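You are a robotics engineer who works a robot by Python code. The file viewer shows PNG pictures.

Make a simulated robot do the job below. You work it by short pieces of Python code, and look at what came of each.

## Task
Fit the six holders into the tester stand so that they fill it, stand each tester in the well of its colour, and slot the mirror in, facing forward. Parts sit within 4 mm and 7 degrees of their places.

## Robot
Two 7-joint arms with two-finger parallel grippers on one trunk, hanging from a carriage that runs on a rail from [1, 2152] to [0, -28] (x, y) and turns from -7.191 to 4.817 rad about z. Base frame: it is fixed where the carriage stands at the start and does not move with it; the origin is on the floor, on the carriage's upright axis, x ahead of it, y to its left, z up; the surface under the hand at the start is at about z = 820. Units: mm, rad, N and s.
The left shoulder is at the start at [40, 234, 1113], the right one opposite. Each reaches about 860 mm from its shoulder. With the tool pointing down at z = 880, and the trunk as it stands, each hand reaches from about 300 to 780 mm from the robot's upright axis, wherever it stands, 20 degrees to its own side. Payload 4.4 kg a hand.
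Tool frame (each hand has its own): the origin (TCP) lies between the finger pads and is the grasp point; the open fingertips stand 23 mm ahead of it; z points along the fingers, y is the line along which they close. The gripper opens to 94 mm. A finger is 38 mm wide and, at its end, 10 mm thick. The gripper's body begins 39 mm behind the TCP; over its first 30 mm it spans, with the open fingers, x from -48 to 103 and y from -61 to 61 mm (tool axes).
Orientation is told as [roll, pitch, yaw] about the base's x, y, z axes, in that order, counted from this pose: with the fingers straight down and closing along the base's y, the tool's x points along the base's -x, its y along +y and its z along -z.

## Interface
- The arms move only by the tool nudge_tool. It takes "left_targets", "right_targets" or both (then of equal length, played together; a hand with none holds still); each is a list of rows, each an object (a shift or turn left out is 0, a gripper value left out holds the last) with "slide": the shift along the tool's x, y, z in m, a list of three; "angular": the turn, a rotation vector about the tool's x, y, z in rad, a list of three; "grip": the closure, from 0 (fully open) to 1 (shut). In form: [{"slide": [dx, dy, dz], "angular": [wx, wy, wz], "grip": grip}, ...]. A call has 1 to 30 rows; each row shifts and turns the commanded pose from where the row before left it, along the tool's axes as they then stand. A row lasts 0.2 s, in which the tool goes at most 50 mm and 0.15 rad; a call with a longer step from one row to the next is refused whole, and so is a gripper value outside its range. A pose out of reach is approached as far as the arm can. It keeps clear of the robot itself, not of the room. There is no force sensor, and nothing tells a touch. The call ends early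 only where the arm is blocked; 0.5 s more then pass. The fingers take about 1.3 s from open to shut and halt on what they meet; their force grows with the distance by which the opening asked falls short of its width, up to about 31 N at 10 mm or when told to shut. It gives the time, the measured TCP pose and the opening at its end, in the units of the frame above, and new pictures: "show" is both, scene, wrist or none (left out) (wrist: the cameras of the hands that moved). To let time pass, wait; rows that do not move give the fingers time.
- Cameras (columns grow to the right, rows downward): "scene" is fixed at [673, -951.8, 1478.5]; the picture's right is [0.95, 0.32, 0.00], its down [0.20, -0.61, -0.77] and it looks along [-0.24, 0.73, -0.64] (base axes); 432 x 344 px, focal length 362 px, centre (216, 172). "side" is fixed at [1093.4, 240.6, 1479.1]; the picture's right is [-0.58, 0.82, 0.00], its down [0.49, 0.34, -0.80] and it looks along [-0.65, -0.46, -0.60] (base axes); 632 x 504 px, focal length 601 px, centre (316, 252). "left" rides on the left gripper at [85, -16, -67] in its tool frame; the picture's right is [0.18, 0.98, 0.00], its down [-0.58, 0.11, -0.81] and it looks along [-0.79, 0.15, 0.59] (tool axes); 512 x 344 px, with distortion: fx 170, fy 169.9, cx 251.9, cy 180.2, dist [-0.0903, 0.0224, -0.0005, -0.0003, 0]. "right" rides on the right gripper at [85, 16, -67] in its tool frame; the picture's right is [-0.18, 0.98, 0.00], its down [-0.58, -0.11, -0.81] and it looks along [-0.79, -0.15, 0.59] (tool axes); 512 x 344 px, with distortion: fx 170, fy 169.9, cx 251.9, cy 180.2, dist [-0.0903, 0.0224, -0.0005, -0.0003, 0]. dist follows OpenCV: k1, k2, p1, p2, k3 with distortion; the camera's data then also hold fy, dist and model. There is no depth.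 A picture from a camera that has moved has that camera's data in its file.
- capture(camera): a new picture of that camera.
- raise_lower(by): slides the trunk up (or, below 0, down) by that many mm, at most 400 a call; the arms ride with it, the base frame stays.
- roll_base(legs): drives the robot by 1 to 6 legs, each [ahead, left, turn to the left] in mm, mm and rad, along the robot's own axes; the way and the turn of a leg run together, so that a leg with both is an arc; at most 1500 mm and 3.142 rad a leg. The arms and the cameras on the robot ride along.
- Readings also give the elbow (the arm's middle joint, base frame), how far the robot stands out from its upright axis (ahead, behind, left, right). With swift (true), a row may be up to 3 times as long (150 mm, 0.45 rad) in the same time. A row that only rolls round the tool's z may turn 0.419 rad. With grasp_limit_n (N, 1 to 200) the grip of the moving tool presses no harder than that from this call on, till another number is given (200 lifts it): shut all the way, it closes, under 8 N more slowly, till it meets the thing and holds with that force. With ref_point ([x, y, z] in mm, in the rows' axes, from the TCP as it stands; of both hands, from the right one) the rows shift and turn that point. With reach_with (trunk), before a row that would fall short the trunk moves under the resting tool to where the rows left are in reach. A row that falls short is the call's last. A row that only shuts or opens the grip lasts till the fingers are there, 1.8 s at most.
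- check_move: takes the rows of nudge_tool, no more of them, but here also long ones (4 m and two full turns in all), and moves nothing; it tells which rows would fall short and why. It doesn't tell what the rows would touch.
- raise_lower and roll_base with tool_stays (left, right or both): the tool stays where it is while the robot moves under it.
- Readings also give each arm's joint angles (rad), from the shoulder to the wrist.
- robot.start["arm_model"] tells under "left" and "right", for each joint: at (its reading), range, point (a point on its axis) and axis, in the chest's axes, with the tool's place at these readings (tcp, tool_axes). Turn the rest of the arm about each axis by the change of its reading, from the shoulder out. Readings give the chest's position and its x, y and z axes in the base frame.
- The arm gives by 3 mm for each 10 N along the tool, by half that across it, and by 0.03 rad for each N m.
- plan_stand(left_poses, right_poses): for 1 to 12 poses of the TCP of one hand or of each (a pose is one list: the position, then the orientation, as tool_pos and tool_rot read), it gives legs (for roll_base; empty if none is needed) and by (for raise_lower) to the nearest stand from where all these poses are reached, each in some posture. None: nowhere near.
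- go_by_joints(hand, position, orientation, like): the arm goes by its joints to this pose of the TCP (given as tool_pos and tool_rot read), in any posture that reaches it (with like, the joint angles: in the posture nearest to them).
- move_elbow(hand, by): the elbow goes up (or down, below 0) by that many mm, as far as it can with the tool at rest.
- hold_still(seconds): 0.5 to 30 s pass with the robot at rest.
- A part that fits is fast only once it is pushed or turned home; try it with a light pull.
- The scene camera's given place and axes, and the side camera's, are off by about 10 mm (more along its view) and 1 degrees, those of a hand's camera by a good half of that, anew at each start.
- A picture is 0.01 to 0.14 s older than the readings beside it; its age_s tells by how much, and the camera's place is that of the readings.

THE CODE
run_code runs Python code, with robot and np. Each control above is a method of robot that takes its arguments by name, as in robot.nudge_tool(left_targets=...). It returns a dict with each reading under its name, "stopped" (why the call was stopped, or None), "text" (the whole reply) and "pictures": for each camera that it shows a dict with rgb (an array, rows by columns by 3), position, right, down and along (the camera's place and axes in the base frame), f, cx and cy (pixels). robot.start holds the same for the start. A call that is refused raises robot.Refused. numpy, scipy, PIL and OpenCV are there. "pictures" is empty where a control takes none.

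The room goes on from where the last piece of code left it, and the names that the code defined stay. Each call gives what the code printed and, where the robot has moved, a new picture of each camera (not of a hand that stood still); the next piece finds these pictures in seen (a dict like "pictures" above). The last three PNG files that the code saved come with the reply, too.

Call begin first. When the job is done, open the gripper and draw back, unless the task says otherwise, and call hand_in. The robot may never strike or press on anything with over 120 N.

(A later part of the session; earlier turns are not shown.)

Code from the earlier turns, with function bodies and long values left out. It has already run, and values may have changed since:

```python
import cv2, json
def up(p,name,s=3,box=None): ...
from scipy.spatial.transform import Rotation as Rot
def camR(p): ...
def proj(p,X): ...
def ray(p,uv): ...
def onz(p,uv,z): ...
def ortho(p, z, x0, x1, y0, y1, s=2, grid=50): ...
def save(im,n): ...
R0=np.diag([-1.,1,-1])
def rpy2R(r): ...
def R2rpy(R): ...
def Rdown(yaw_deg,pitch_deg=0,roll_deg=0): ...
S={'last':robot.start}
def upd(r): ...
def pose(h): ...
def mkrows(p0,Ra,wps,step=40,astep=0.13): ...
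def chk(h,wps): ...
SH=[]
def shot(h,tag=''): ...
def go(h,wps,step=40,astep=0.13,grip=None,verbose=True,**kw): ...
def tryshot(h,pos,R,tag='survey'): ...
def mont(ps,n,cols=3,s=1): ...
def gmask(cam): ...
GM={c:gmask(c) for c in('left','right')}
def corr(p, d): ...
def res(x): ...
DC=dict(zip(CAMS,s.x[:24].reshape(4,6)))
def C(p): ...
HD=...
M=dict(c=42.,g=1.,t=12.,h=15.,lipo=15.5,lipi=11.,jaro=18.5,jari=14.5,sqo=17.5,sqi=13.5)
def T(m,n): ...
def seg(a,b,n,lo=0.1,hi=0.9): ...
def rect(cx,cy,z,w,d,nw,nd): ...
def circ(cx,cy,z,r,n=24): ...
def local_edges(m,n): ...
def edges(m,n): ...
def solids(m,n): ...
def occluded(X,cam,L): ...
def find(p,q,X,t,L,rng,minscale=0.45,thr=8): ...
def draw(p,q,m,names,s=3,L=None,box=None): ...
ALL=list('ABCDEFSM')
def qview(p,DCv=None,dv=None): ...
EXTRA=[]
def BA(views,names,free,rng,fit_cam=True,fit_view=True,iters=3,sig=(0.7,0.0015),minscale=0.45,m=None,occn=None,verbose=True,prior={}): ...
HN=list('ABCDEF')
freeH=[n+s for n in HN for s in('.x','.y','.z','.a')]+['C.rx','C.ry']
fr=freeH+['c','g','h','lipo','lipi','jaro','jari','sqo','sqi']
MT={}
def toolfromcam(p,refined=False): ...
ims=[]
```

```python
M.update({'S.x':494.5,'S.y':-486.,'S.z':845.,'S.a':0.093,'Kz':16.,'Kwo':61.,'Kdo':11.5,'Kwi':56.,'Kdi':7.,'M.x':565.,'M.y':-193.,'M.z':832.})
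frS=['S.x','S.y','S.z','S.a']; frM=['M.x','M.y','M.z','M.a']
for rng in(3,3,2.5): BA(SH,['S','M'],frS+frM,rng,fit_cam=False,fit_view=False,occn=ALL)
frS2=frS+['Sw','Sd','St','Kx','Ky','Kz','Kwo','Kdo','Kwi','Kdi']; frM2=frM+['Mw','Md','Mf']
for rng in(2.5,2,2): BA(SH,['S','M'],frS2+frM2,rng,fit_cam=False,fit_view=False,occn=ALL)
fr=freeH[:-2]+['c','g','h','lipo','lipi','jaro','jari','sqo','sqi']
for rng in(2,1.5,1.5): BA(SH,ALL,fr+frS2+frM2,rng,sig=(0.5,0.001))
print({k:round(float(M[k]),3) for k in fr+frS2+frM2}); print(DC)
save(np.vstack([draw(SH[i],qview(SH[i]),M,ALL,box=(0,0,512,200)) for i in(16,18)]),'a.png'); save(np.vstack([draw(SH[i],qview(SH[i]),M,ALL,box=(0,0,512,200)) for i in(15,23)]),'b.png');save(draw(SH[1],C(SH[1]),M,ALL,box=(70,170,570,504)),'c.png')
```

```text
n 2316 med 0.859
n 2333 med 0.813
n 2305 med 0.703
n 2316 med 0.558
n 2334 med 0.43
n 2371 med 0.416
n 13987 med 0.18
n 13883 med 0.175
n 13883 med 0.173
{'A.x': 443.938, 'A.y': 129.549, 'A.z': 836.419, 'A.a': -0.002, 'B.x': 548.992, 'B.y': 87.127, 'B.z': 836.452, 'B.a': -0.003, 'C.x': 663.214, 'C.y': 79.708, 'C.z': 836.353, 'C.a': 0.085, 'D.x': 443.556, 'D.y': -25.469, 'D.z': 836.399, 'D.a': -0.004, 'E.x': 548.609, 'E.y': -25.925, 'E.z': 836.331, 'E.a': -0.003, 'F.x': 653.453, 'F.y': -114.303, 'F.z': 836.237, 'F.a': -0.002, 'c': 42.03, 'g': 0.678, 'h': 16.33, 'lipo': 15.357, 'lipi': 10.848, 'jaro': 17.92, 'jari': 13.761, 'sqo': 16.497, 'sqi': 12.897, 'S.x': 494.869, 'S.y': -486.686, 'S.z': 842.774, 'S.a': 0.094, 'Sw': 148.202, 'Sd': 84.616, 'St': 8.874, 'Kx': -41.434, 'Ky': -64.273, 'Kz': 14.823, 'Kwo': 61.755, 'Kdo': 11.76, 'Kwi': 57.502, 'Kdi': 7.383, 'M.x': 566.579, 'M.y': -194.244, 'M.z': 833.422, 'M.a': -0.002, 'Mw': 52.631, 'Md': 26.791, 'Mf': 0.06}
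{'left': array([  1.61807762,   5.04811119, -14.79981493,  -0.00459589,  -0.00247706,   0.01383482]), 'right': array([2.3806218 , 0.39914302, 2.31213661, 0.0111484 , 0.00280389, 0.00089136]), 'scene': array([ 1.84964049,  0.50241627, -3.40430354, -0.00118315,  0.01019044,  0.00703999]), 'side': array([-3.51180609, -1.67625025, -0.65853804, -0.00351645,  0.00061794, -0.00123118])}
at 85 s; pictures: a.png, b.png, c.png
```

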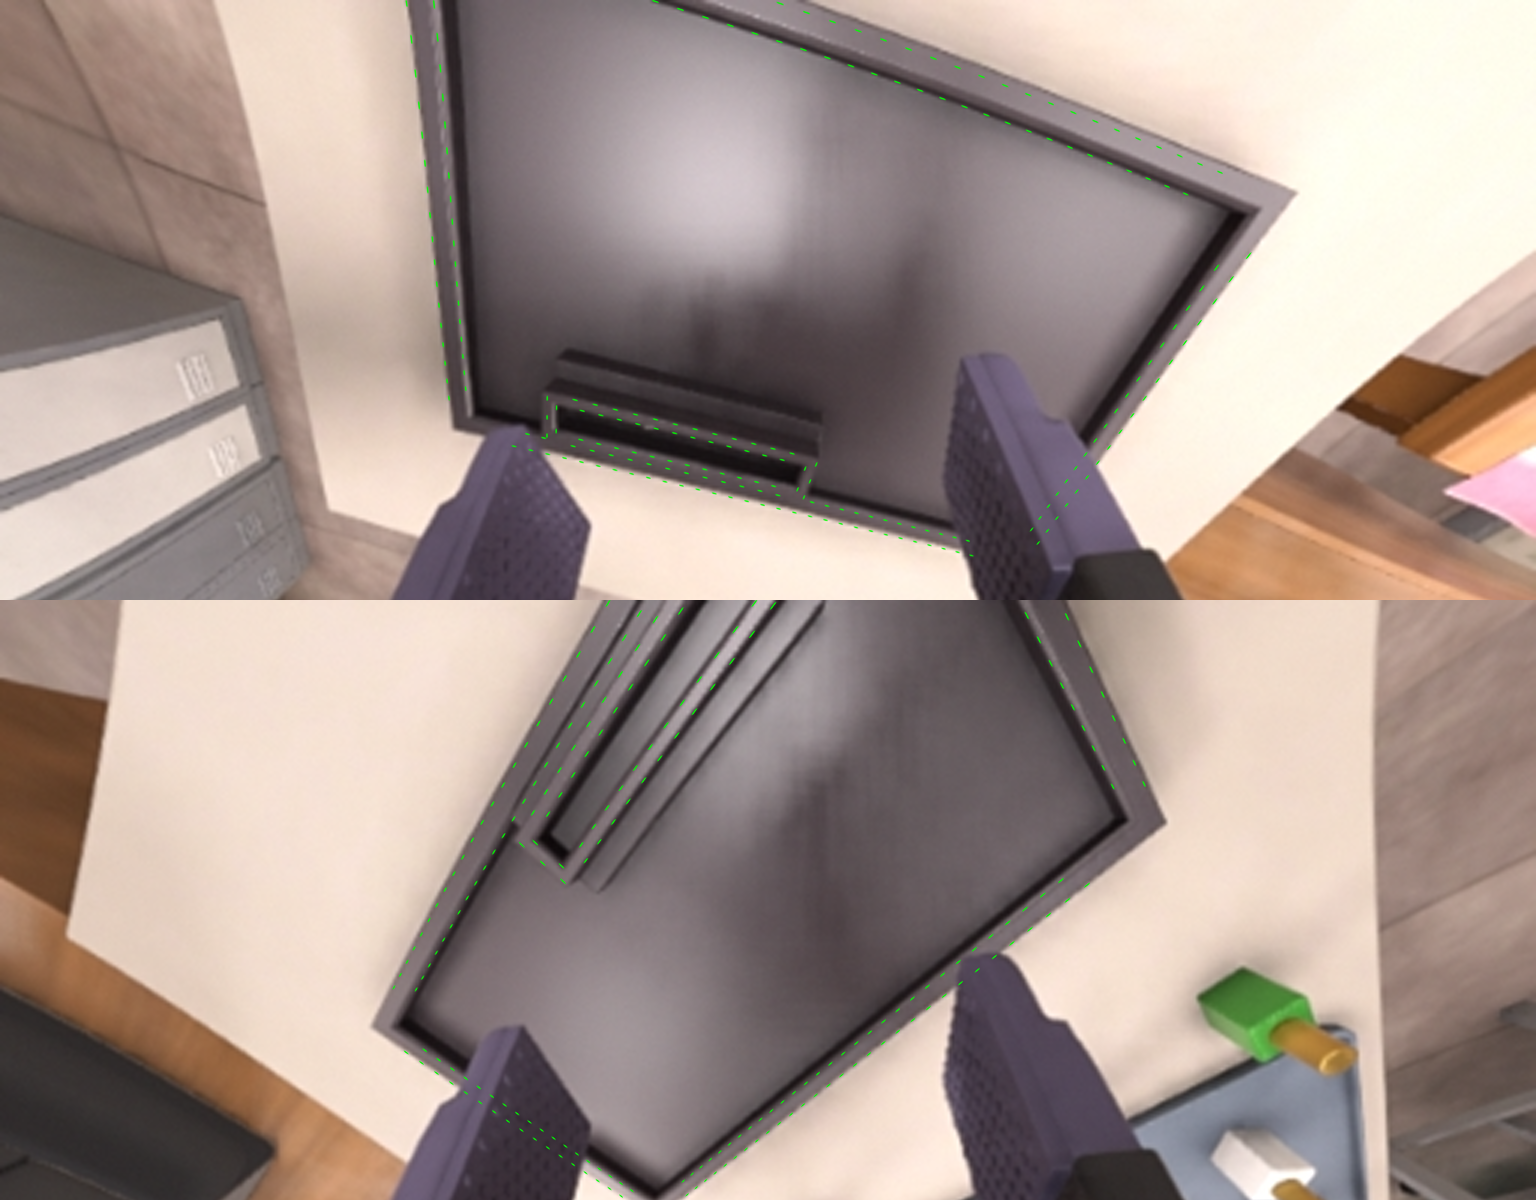

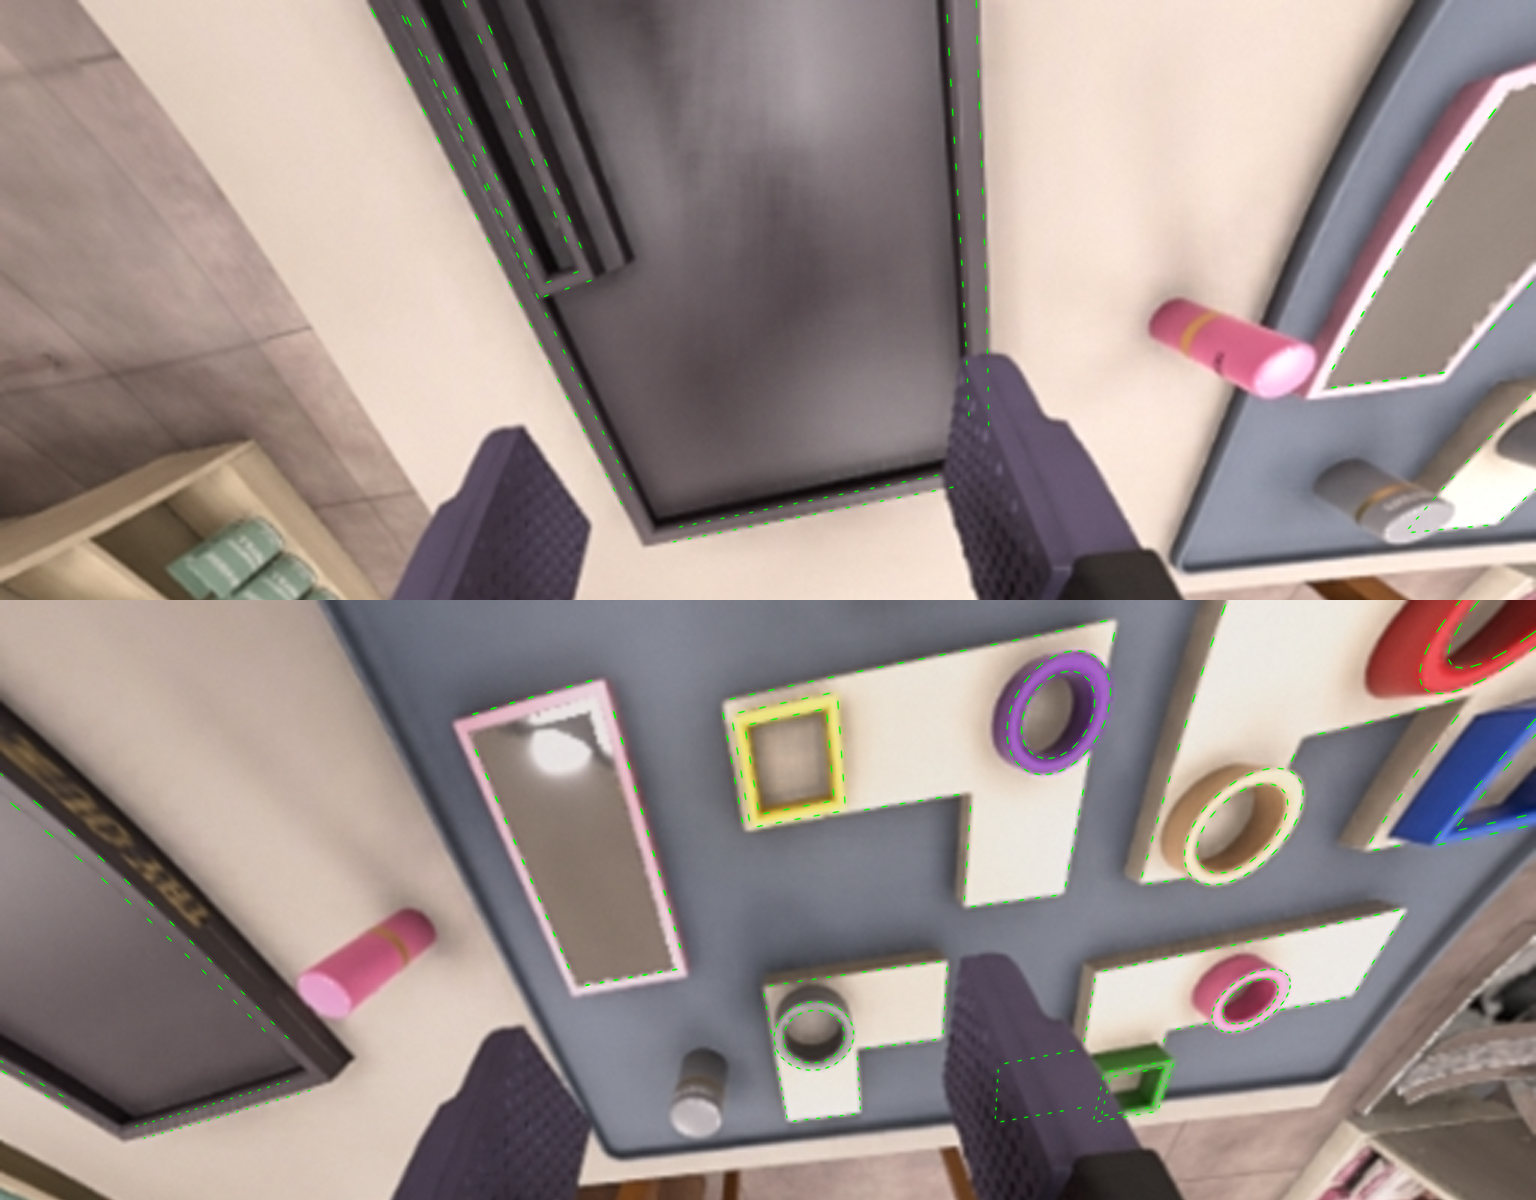

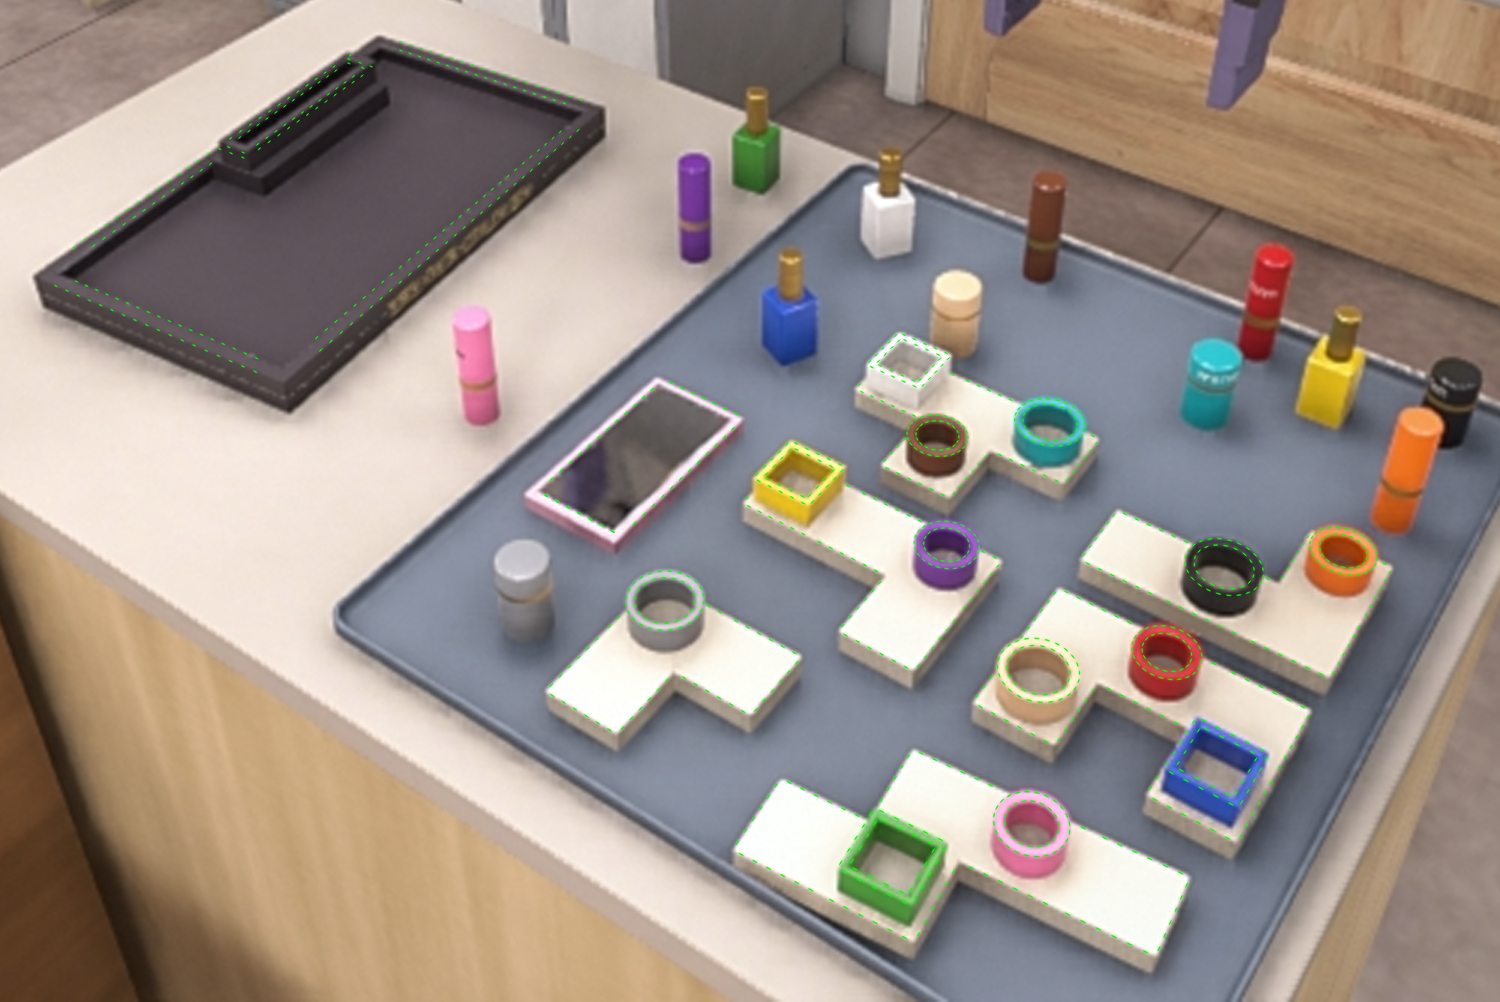

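```python
def localize(p,names,rngs=(3,2,1.5,1.5),sig=(3,0.004),occn=None):
    for rng in rngs: BA([p],names,[],rng,fit_cam=False,sig=sig,verbose=False,occn=occn)
    return toolfromcam(p,True)
go('right',[([560,-30,940],Rdown(0))])
log=[]
def rec(cmd):
    p=shot('right','test'); SH.pop(); tp,tR=localize(p,HN,sig=(3,0.01)); cp,cR=toolfromcam(p); log.append(p)
    print('cmd',np.round(cmd,1),'vis',tp.round(1),np.degrees(R2rpy(tR)).round(2),'| cam',(cp-tp).round(1),np.degrees(R2rpy(cR)-R2rpy(tR)).round(2),'| read',(p['tp']-tp).round(1),np.degrees(R2rpy(p['tR'])-R2rpy(tR)).round(2),S['last']['chest position'],S['last']['robot x, y, heading'])
cum=np.zeros(3); rec(cum)
upd(robot.hold_still(seconds=1)); rec(cum)
for d in [(0,0,0),(1,0,0),(1,0,0),(-1,0,0),(-1,0,0),(0,1,0),(0,1,0),(0,-2,0),(0,0,10),(0,0,10),(0,0,-20),(20,0,0),(-20,0,0),(0,20,0),(0,-20,0)]:
    upd(robot.nudge_tool(right_targets=[{'slide':[v/1000 for v in d]}])); cum=cum+R0@np.array(d); rec(cum)
```

```text
right at [560.2 -29.3 940.1] err [0.2 0.7 0.1] [ 0.    0.17 -0.11] gap 94.1 q [1.703, 0.293, -1.801, 1.485, 1.719, -1.393, 1.168] elb [402.9, -315.5, 1155.5] chest 1114.1
cmd [0. 0. 0.] vis [559.3 -30.5 940. ] [-0.04  0.1  -0.12] | cam [ 1.2  0.9 -0.9] [ 0.03  0.14 -0.1 ] | read [0.9 1.2 0.1] [0.04 0.07 0.  ] [0.4, 1.5, 1114.1] [1.1, -0.2, 0.0]
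cmd [0. 0. 0.] vis [559.1 -30.8 940.1] [-0.04  0.1  -0.3 ] | cam [-0.2  0.7  0.2] [ 0.09  0.01 -0.07] | read [1.  1.1 0.1] [0.04 0.07 0.07] [0.4, 1.3, 1114.1] [1.1, -0.2, 0.0]
cmd [0. 0. 0.] vis [559.1 -30.9 940.1] [-0.02  0.09 -0.29] | cam [-0.2  0.8  0.3] [ 0.06  0.02 -0.09] | read [1.  1.2 0.1] [0.02 0.08 0.06] [0.4, 1.3, 1114.1] [1.1, -0.2, 0.0]
cmd [-1.  0.  0.] vis [558.1 -31.1 940. ] [-0.02  0.13 -0.25] | cam [-0.1  0.   0.4] [ 0.03  0.09 -0.06] | read [-0.6  0.   0.1] [0.02 0.04 0.02] [0.4, 1.3, 1114.1] [1.1, -0.2, 0.0]
cmd [-2.  0.  0.] vis [557.1 -31.5 940. ] [-0.02  0.14 -0.26] | cam [1.1 0.5 0.8] [ 0.12  0.06 -0.04] | read [-0.3  0.7  0.1] [0.02 0.03 0.03] [0.4, 1.3, 1114.1] [1.1, -0.2, 0.0]
cmd [-1.  0.  0.] vis [558.1 -31.3 940.1] [-0.01  0.12 -0.3 ] | cam [0.7 0.6 0.7] [ 0.08  0.1  -0.07] | read [ 1.2  1.3 -0.2] [0.01 0.05 0.08] [0.4, 1.3, 1114.1] [1.1, -0.2, 0.0]
cmd [0. 0. 0.] vis [559.1 -30.9 940.2] [-0.04  0.07 -0.34] | cam [-0.8  1.7  0.2] [-0.01  0.16 -0.07] | read [ 1.4  0.4 -0.2] [-0.02  0.16 -0.01] [0.4, 1.3, 1114.1] [1.1, -0.2, 0.0]
cmd [0. 1. 0.] vis [559.  -30.8 940.2] [-0.05  0.1  -0.31] | cam [-0.9  1.7  0.2] [-0.01  0.14 -0.07] | read [ 1.4  0.4 -0.2] [0.05 0.13 0.03] [0.4, 1.3, 1114.1] [1.1, -0.2, 0.0]
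cmd [0. 2. 0.] vis [559.8 -29.4 940.1] [ 0.03  0.09 -0.3 ] | cam [0.2 0.5 0. ] [ 0.    0.12 -0.03] | read [-0.1  0.6 -0.7] [-0.03  0.14  0.01] [0.4, 1.3, 1114.1] [1.1, -0.2, 0.0]
cmd [0. 0. 0.] vis [559.4 -31.5 940.1] [-0.01  0.12 -0.29] | cam [-0.3  0.1  0.2] [ 0.18  0.11 -0.04] | read [-0.2  1.1 -0.2] [0.01 0.11 0.  ] [0.4, 1.2, 1114.1] [1.1, -0.2, 0.0]
cmd [  0.   0. -10.] vis [559.3 -31.5 929.9] [-0.02  0.09 -0.29] | cam [-0.2  0.  -0.1] [ 0.08  0.09 -0.11] | read [-0.1  0.9  0.6] [0.02 0.14 0.01] [0.3, 1.4, 1114.1] [1.1, -0.2, 0.0]
cmd [  0.   0. -20.] vis [559.7 -31.8 919.8] [ 0.09  0.07 -0.27] | cam [ 0.5  0.6 -0.4] [-0.11  0.17 -0.03] | read [-0.2 -0.6  0.5] [-0.09  0.16 -0.02] [0.2, 1.4, 1114.1] [1.1, -0.2, 0.0]
cmd [0. 0. 0.] vis [559.7 -31.8 941.3] [ 0.03  0.09 -0.28] | cam [ 0.9  0.8 -0.4] [ 0.03  0.15 -0.1 ] | read [ 0.1  1.4 -0.7] [ 0.03  0.02 -0.01] [-0.1, 0.0, 1115.2] [1.1, -0.2, 0.0]
cmd [-20.   0.   0.] vis [538.9 -31.7 940.3] [-0.01  0.05 -0.35] | cam [ 0.2  1.  -1. ] [ 0.1   0.1  -0.07] | read [-0.4 -0.8  1. ] [0.13 0.07 0.  ] [-0.0, 0.1, 1114.8] [1.1, -0.2, 0.0]
cmd [0. 0. 0.] vis [559.1 -31.2 940.2] [ 0.01  0.12 -0.25] | cam [-0.6  1.1  0.1] [-0.06  0.02 -0.04] | read [-0.   0.3 -0.4] [-0.07  0.22  0.02] [-0.2, 0.1, 1114.8] [1.1, -0.2, 0.0]
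cmd [ 0. 20.  0.] vis [559.  -10.5 940.3] [ 0.06  0.05 -0.28] | cam [-0.3  1.3 -0.4] [-0.02  0.2  -0.01] | read [-0.5  1.5 -0.6] [-0.12  0.18  0.05] [-0.4, 0.3, 1114.8] [1.1, -0.1, 0.0]
cmd [0. 0. 0.] vis [558.6 -30.6 940.3] [-0.01  0.1  -0.28] | cam [ 0.6  1.1 -0.1] [ 0.1   0.16 -0.12] | read [ 0.5  0.5 -1.6] [0.01 0.13 0.06] [-0.2, 0.5, 1114.8] [1.1, -0.2, 0.0]
at 96 s; pictures: scene, right, side
```

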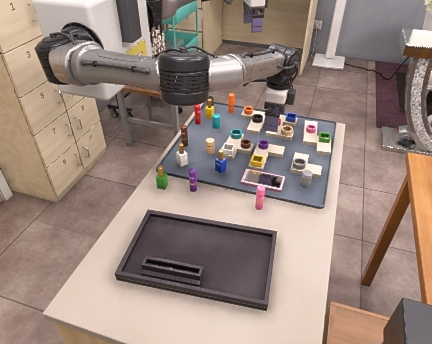

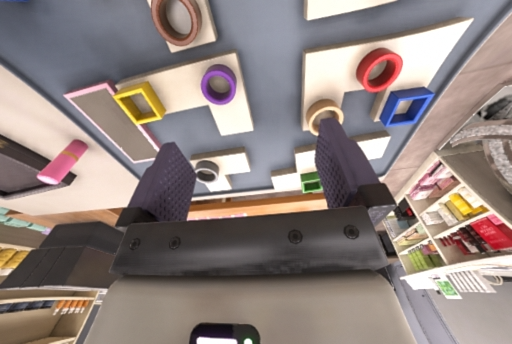

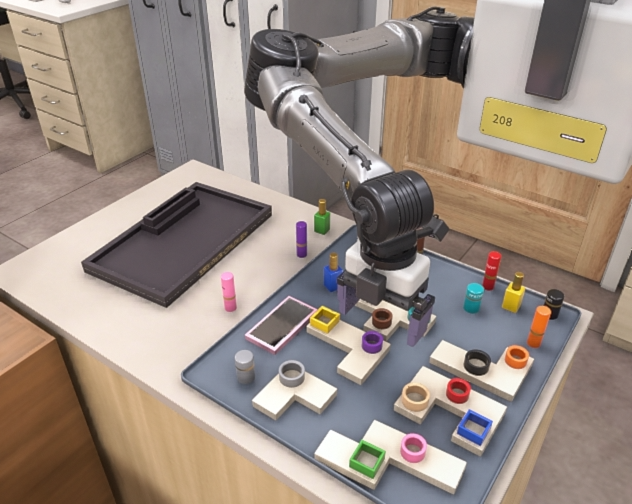

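```python
mont([p['rgb'][:200,:400] for p in log],'a.png',cols=4)
up(seen['side'],'b.png',4,(200,250,520,450))
up(seen['scene'],'c.png',7,(180,100,340,220))
```

```text
at 96 s; pictures: a.png, b.png, c.png
```

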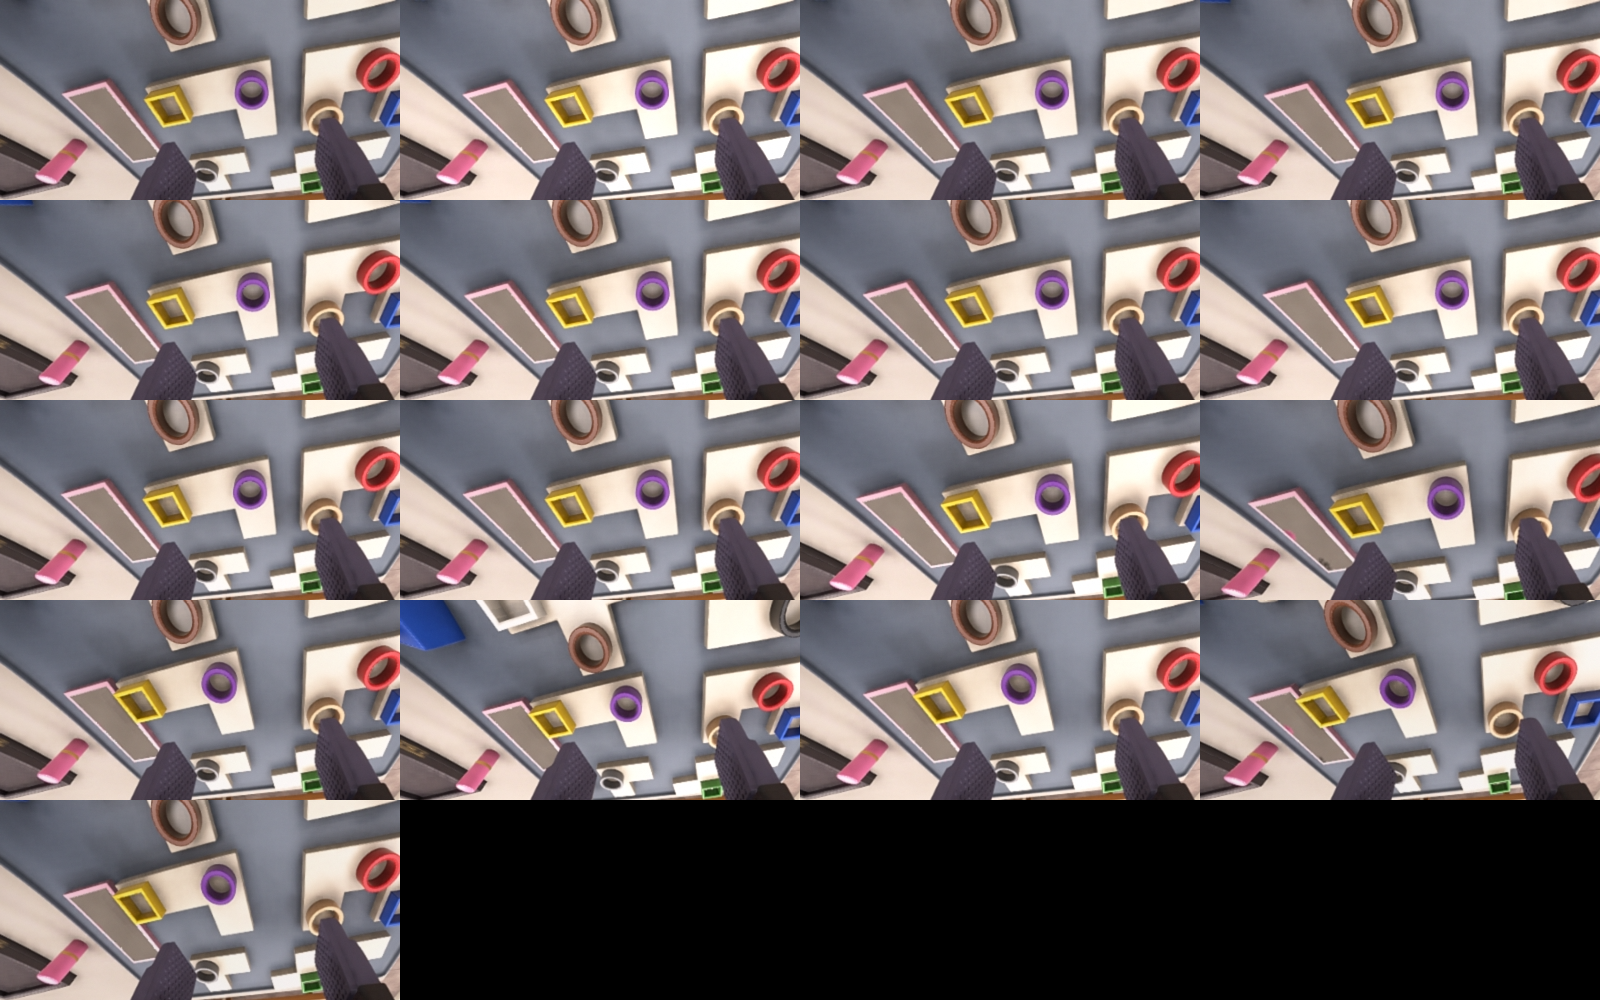

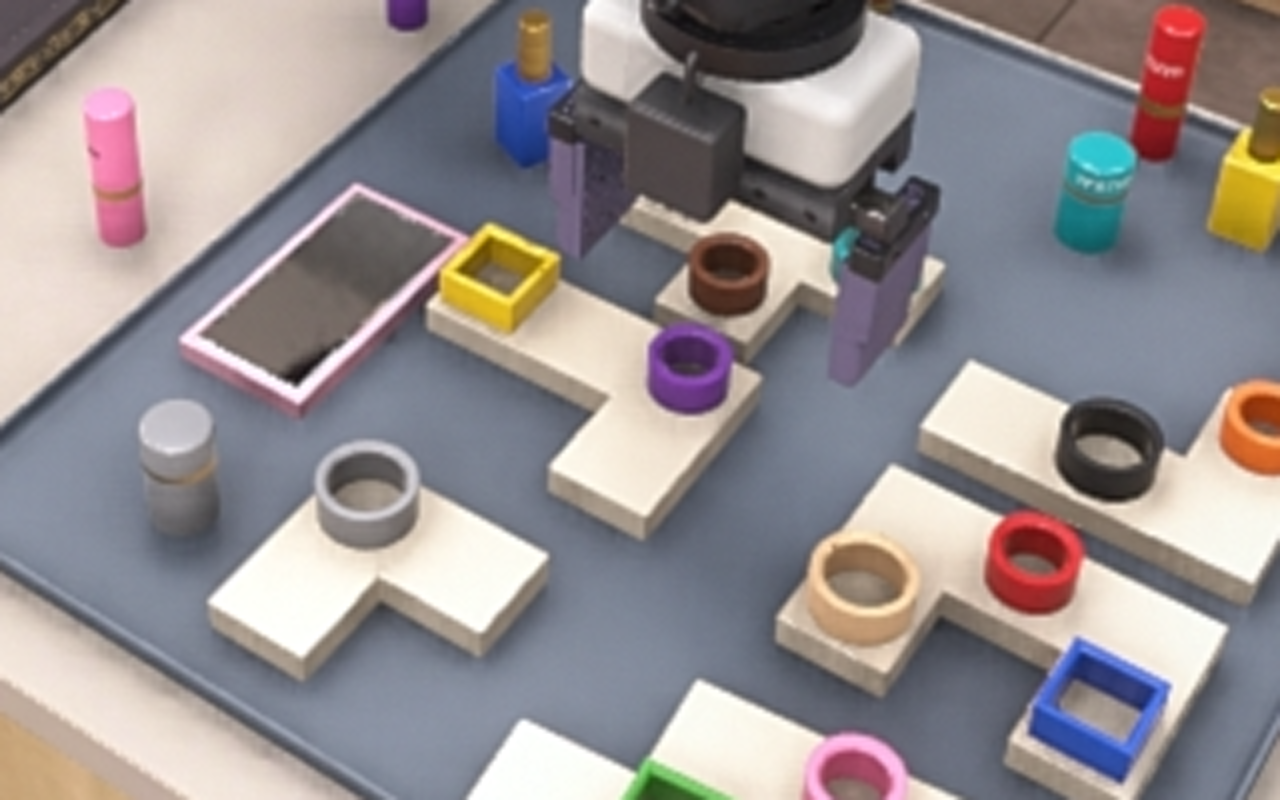

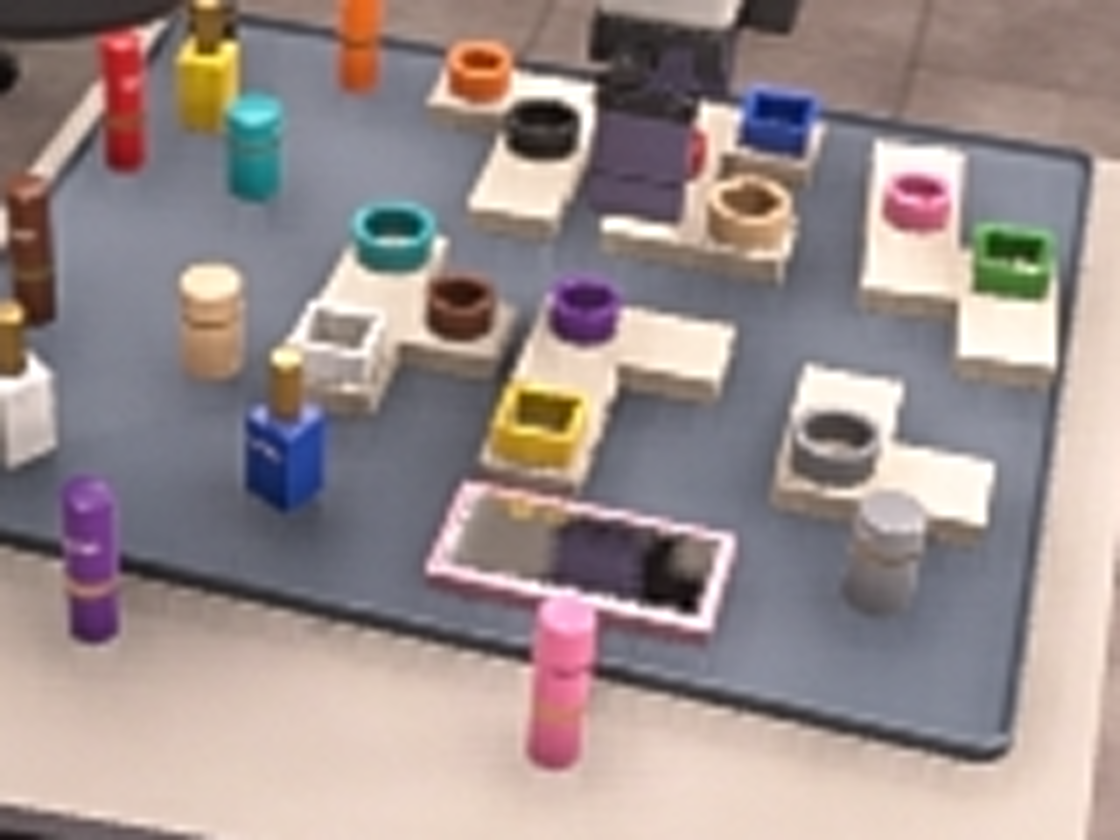

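```python
def rotc(c,k):
    i,j=c
    for _ in range(k%4): i,j=-j,i
    return i,j
free={(i,j) for i in range(7) for j in range(4)}-{(1,0),(2,0),(3,0)}
sols=[]
def solve(free,left,cur):
    if not left: sols.append(dict(cur)); return
    t=min(free)
    for n in left:
        for k in range(4):
            cs=[rotc(c,k) for c in HD[n]['cells']]; a=min(cs); o=(t[0]-a[0],t[1]-a[1])
            pl={(c[0]+o[0],c[1]+o[1]) for c in cs}
            if pl<=free: cur[n]=(k,o); solve(free-pl,[x for x in left if x!=n],cur); del cur[n]
solve(free,HN,{})
print(len(sols))
def show(s):
    G=[['  ###   ']*7 for _ in range(4)]
    for n,(k,o) in s.items():
        for c in HD[n]['cells']:
            c=rotc(c,k); G[c[1]+o[1]][c[0]+o[0]]=(n+'       ')
        for w,(c,ty) in HD[n]['wells'].items():
            c=rotc(c,k); G[c[1]+o[1]][c[0]+o[0]]=(n+':'+w+'      ')[:8]
    print(s)
    for j in(3,2,1,0): print(' '.join(G[j]))
for s_ in sols: show(s_)
# stand refit with weaker view priors
for p in SH[14:21]: p['dv']=np.zeros(6)
for rng in(4,3,2.5,2): BA(SH[14:21]+[SH[3]],['S'],[],rng,fit_cam=False,sig=(3,0.002))
for rng in(2,1.5,1.5): BA(SH[14:24]+[SH[3],SH[32]],['S'],frS2,rng,fit_cam=False,sig=(1.2,0.0015))
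print({k:round(float(M[k]),3) for k in frS2})
for p in SH[14:21]: print((qview(p)['position']-C(p)['position']).round(1),p['dv'][3:].round(4))
save(np.vstack([draw(SH[i],qview(SH[i]),M,['S'],box=(0,0,512,200)) for i in(16,18)]),'a.png')
save(np.vstack([draw(SH[i],qview(SH[i]),M,['S'],box=(0,0,512,200)) for i in(14,17)]),'b.png')
```

```text
1
{'D': (0, (0, 2)), 'F': (2, (1, 3)), 'C': (3, (4, 2)), 'A': (1, (2, 2)), 'E': (1, (4, 0)), 'B': (2, (6, 2))}
F        F:grey   A        A:black  A        B:tan    B       
D:teal   F        A:orange C        C:pink   C        B:red   
D        D:brown  C        C:green  E        B:blue   B       
D:white    ###      ###      ###    E:purple E        E:yellow
n 1039 med 0.378
n 1037 med 0.31
n 1037 med 0.241
n 1031 med 0.22
n 1079 med 0.208
n 1048 med 0.207
n 1045 med 0.195
{'S.x': 495.156, 'S.y': -486.961, 'S.z': 842.518, 'S.a': 0.094, 'Sw': 148.499, 'Sd': 84.922, 'St': 8.684, 'Kx': -41.449, 'Ky': -64.579, 'Kz': 14.118, 'Kwo': 61.773, 'Kdo': 11.775, 'Kwi': 58.268, 'Kdi': 7.474}
[0.2 0.9 0.3] [-0.0003  0.0002  0.0003]
[-0.  -0.   0.4] [-0.     -0.0001  0.    ]
[-0.3 -0.1 -0.2] [ 0.     -0.0001 -0.0001]
[ 0.2 -0.3 -0. ] [-0.0001  0.0001 -0.0001]
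[ 0.1 -0.4 -0.1] [ 0.     -0.0003 -0.0001]
[ 0.1  0.3 -0.5] [-0.0001 -0.0001  0.0001]
[ 0.  -0.2  0. ] [ 0.0001  0.0002 -0.0002]
at 96 s; pictures: a.png, b.png
```

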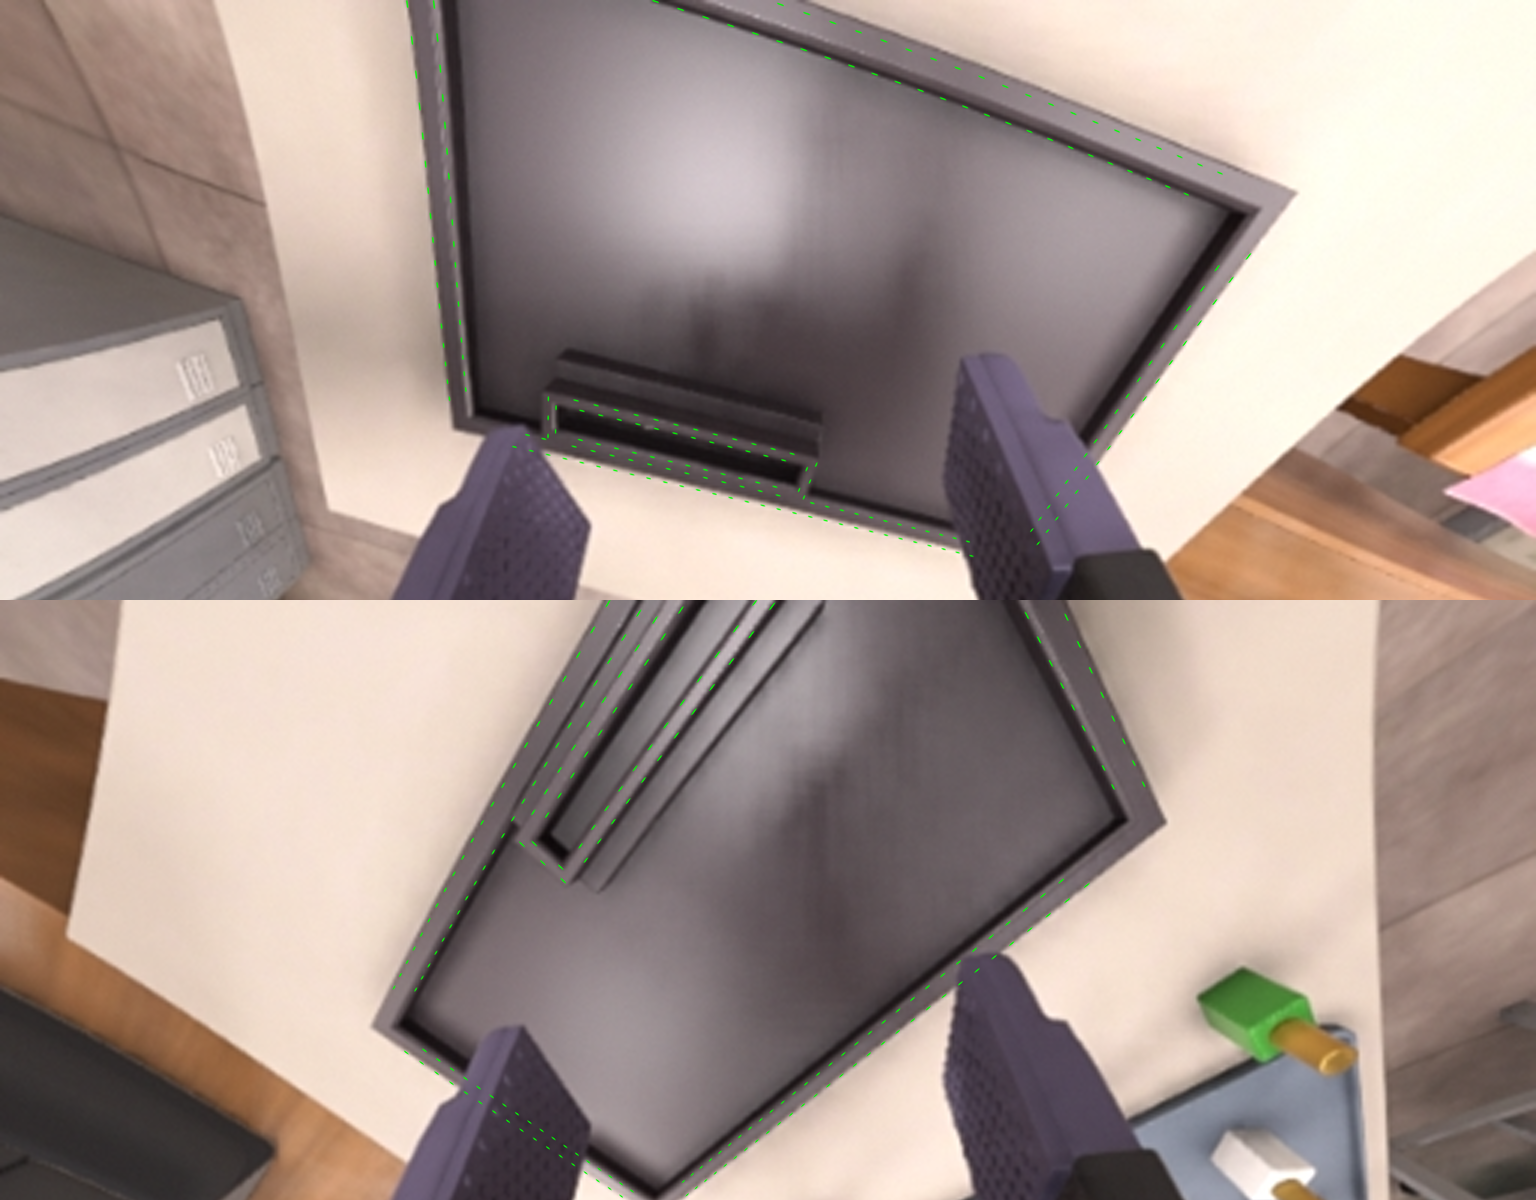

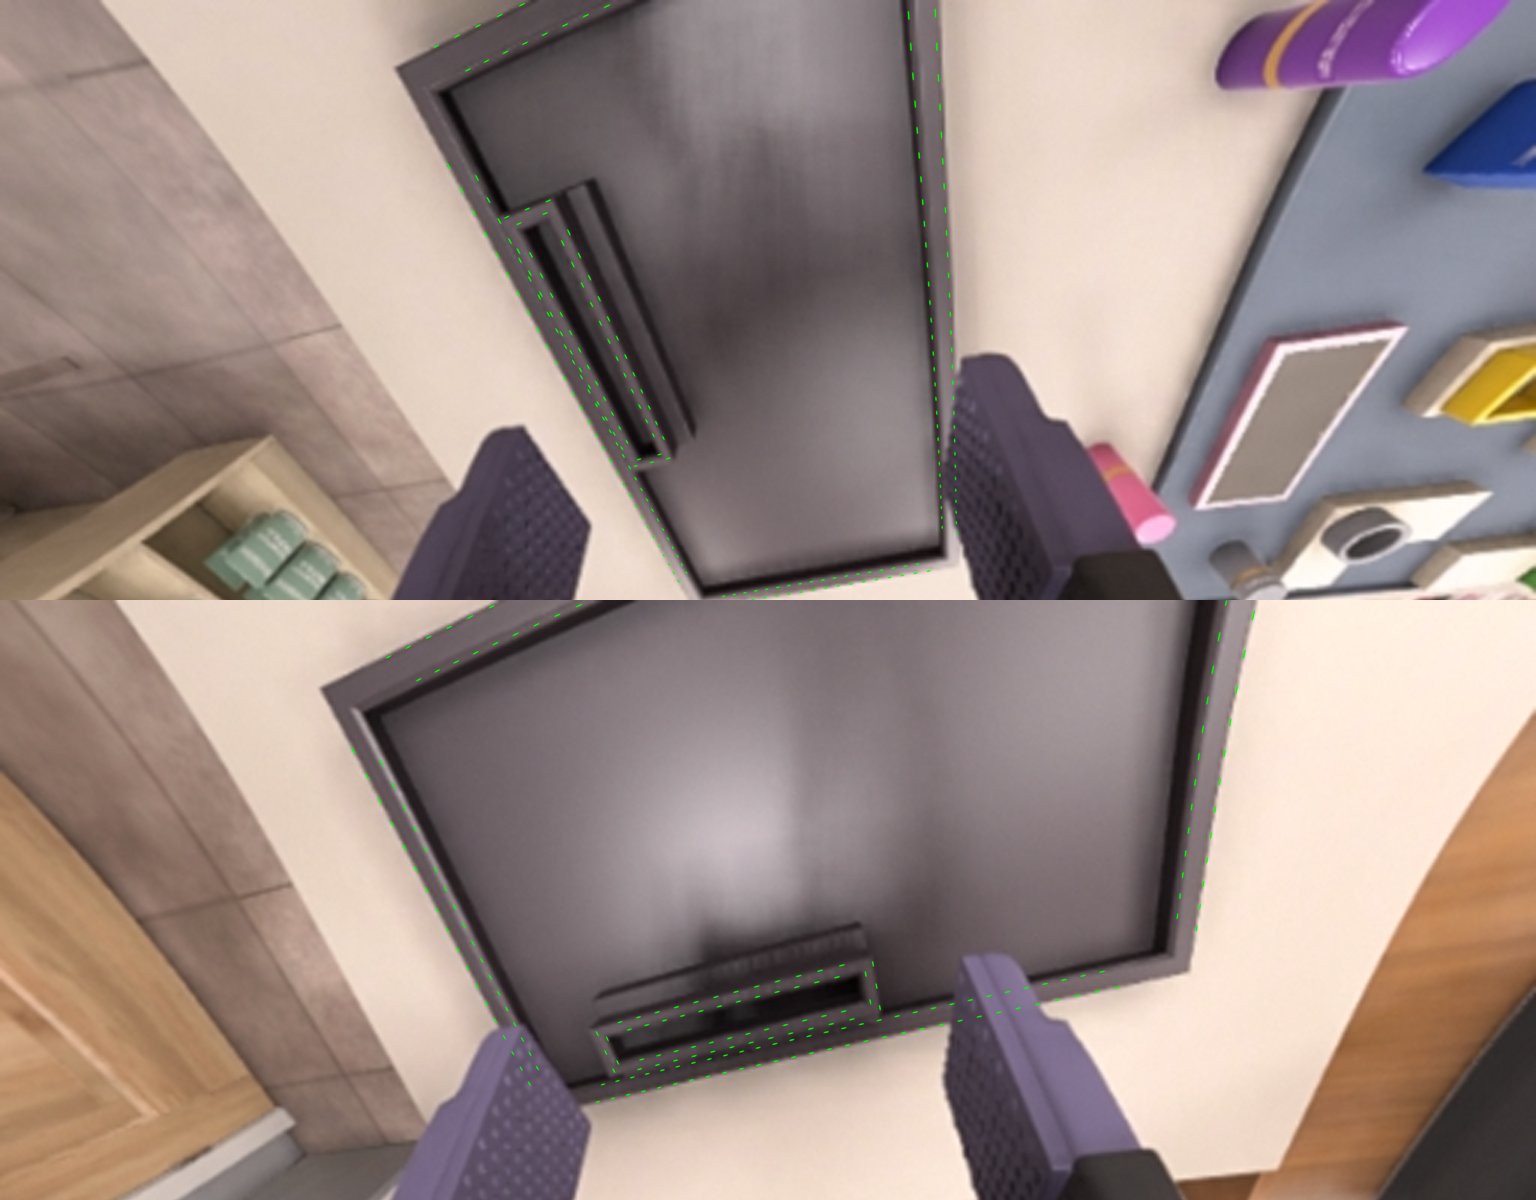

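```python
SOL=sols[0]
up(SH[1],'a.png',5,(280,185,580,360))
q=C(SH[1])
def tri(obs):
    A=np.zeros((3,3));b=np.zeros(3)
    for p,uv in obs:
        q=qview(p); d=ray(q,uv)[0]; Pm=np.eye(3)-np.outer(d,d); A+=Pm;b+=Pm@q['position']
    return np.linalg.solve(A,b)
# top centres clicked in the 3x enlargement of side (origin 60,150) and 5x of scene (origin 100,70)
sidetop=dict(pink=(502,377),purple=(724,222),green=(787,154),white=(920,215),blue=(820,315),tan=(987,346),brown=(1078,241),red=(1304,315),teal=(1245,414),yellow=(1377,375),black=(1486,433),orange=(1451,481),grey=(552,618))
scenetop=dict(pink=(804,588),purple=(462,500),green=(302,486),white=(405,372),blue=(603,406),tan=(551,352),brown=(419,281),red=(486,177),teal=(583,228),yellow=(548,149),black=(550,140),orange=(658,123),grey=(1036,517))
for k in sidetop:
    a=(np.array(sidetop[k])+.5)/3-.5+[60,150]; b=(np.array(scenetop[k])+.5)/5-.5+[100,70]
    print(k,tri([(SH[1],a),(SH[0],b)]).round(1))
save(np.vstack([cv2.resize(SH[i]['rgb'][:170],None,fx=3,fy=3,interpolation=cv2.INTER_CUBIC) for i in(32,31,29)]),'b.png')
```

```text
pink [ 579.1 -295.6  884.7]
purple [ 396.8 -285.1  885.7]
green [ 312.5 -298.6  884.3]
white [ 328.1 -193.   889. ]
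blue [ 442.5 -187.3  888.1]
tan [ 386.9 -113.5  864. ]
brown [ 301.  -104.3  890.4]
red [294.8  28.1 890.2]
teal [361.7  26.7 865.3]
yellow [320.7  78.3 889.2]
black [302.6 134.8 864.5]
orange [380.6 136.3 889.8]
grey [ 680.  -177.8  862.9]
at 96 s; pictures: a.png, b.png
```

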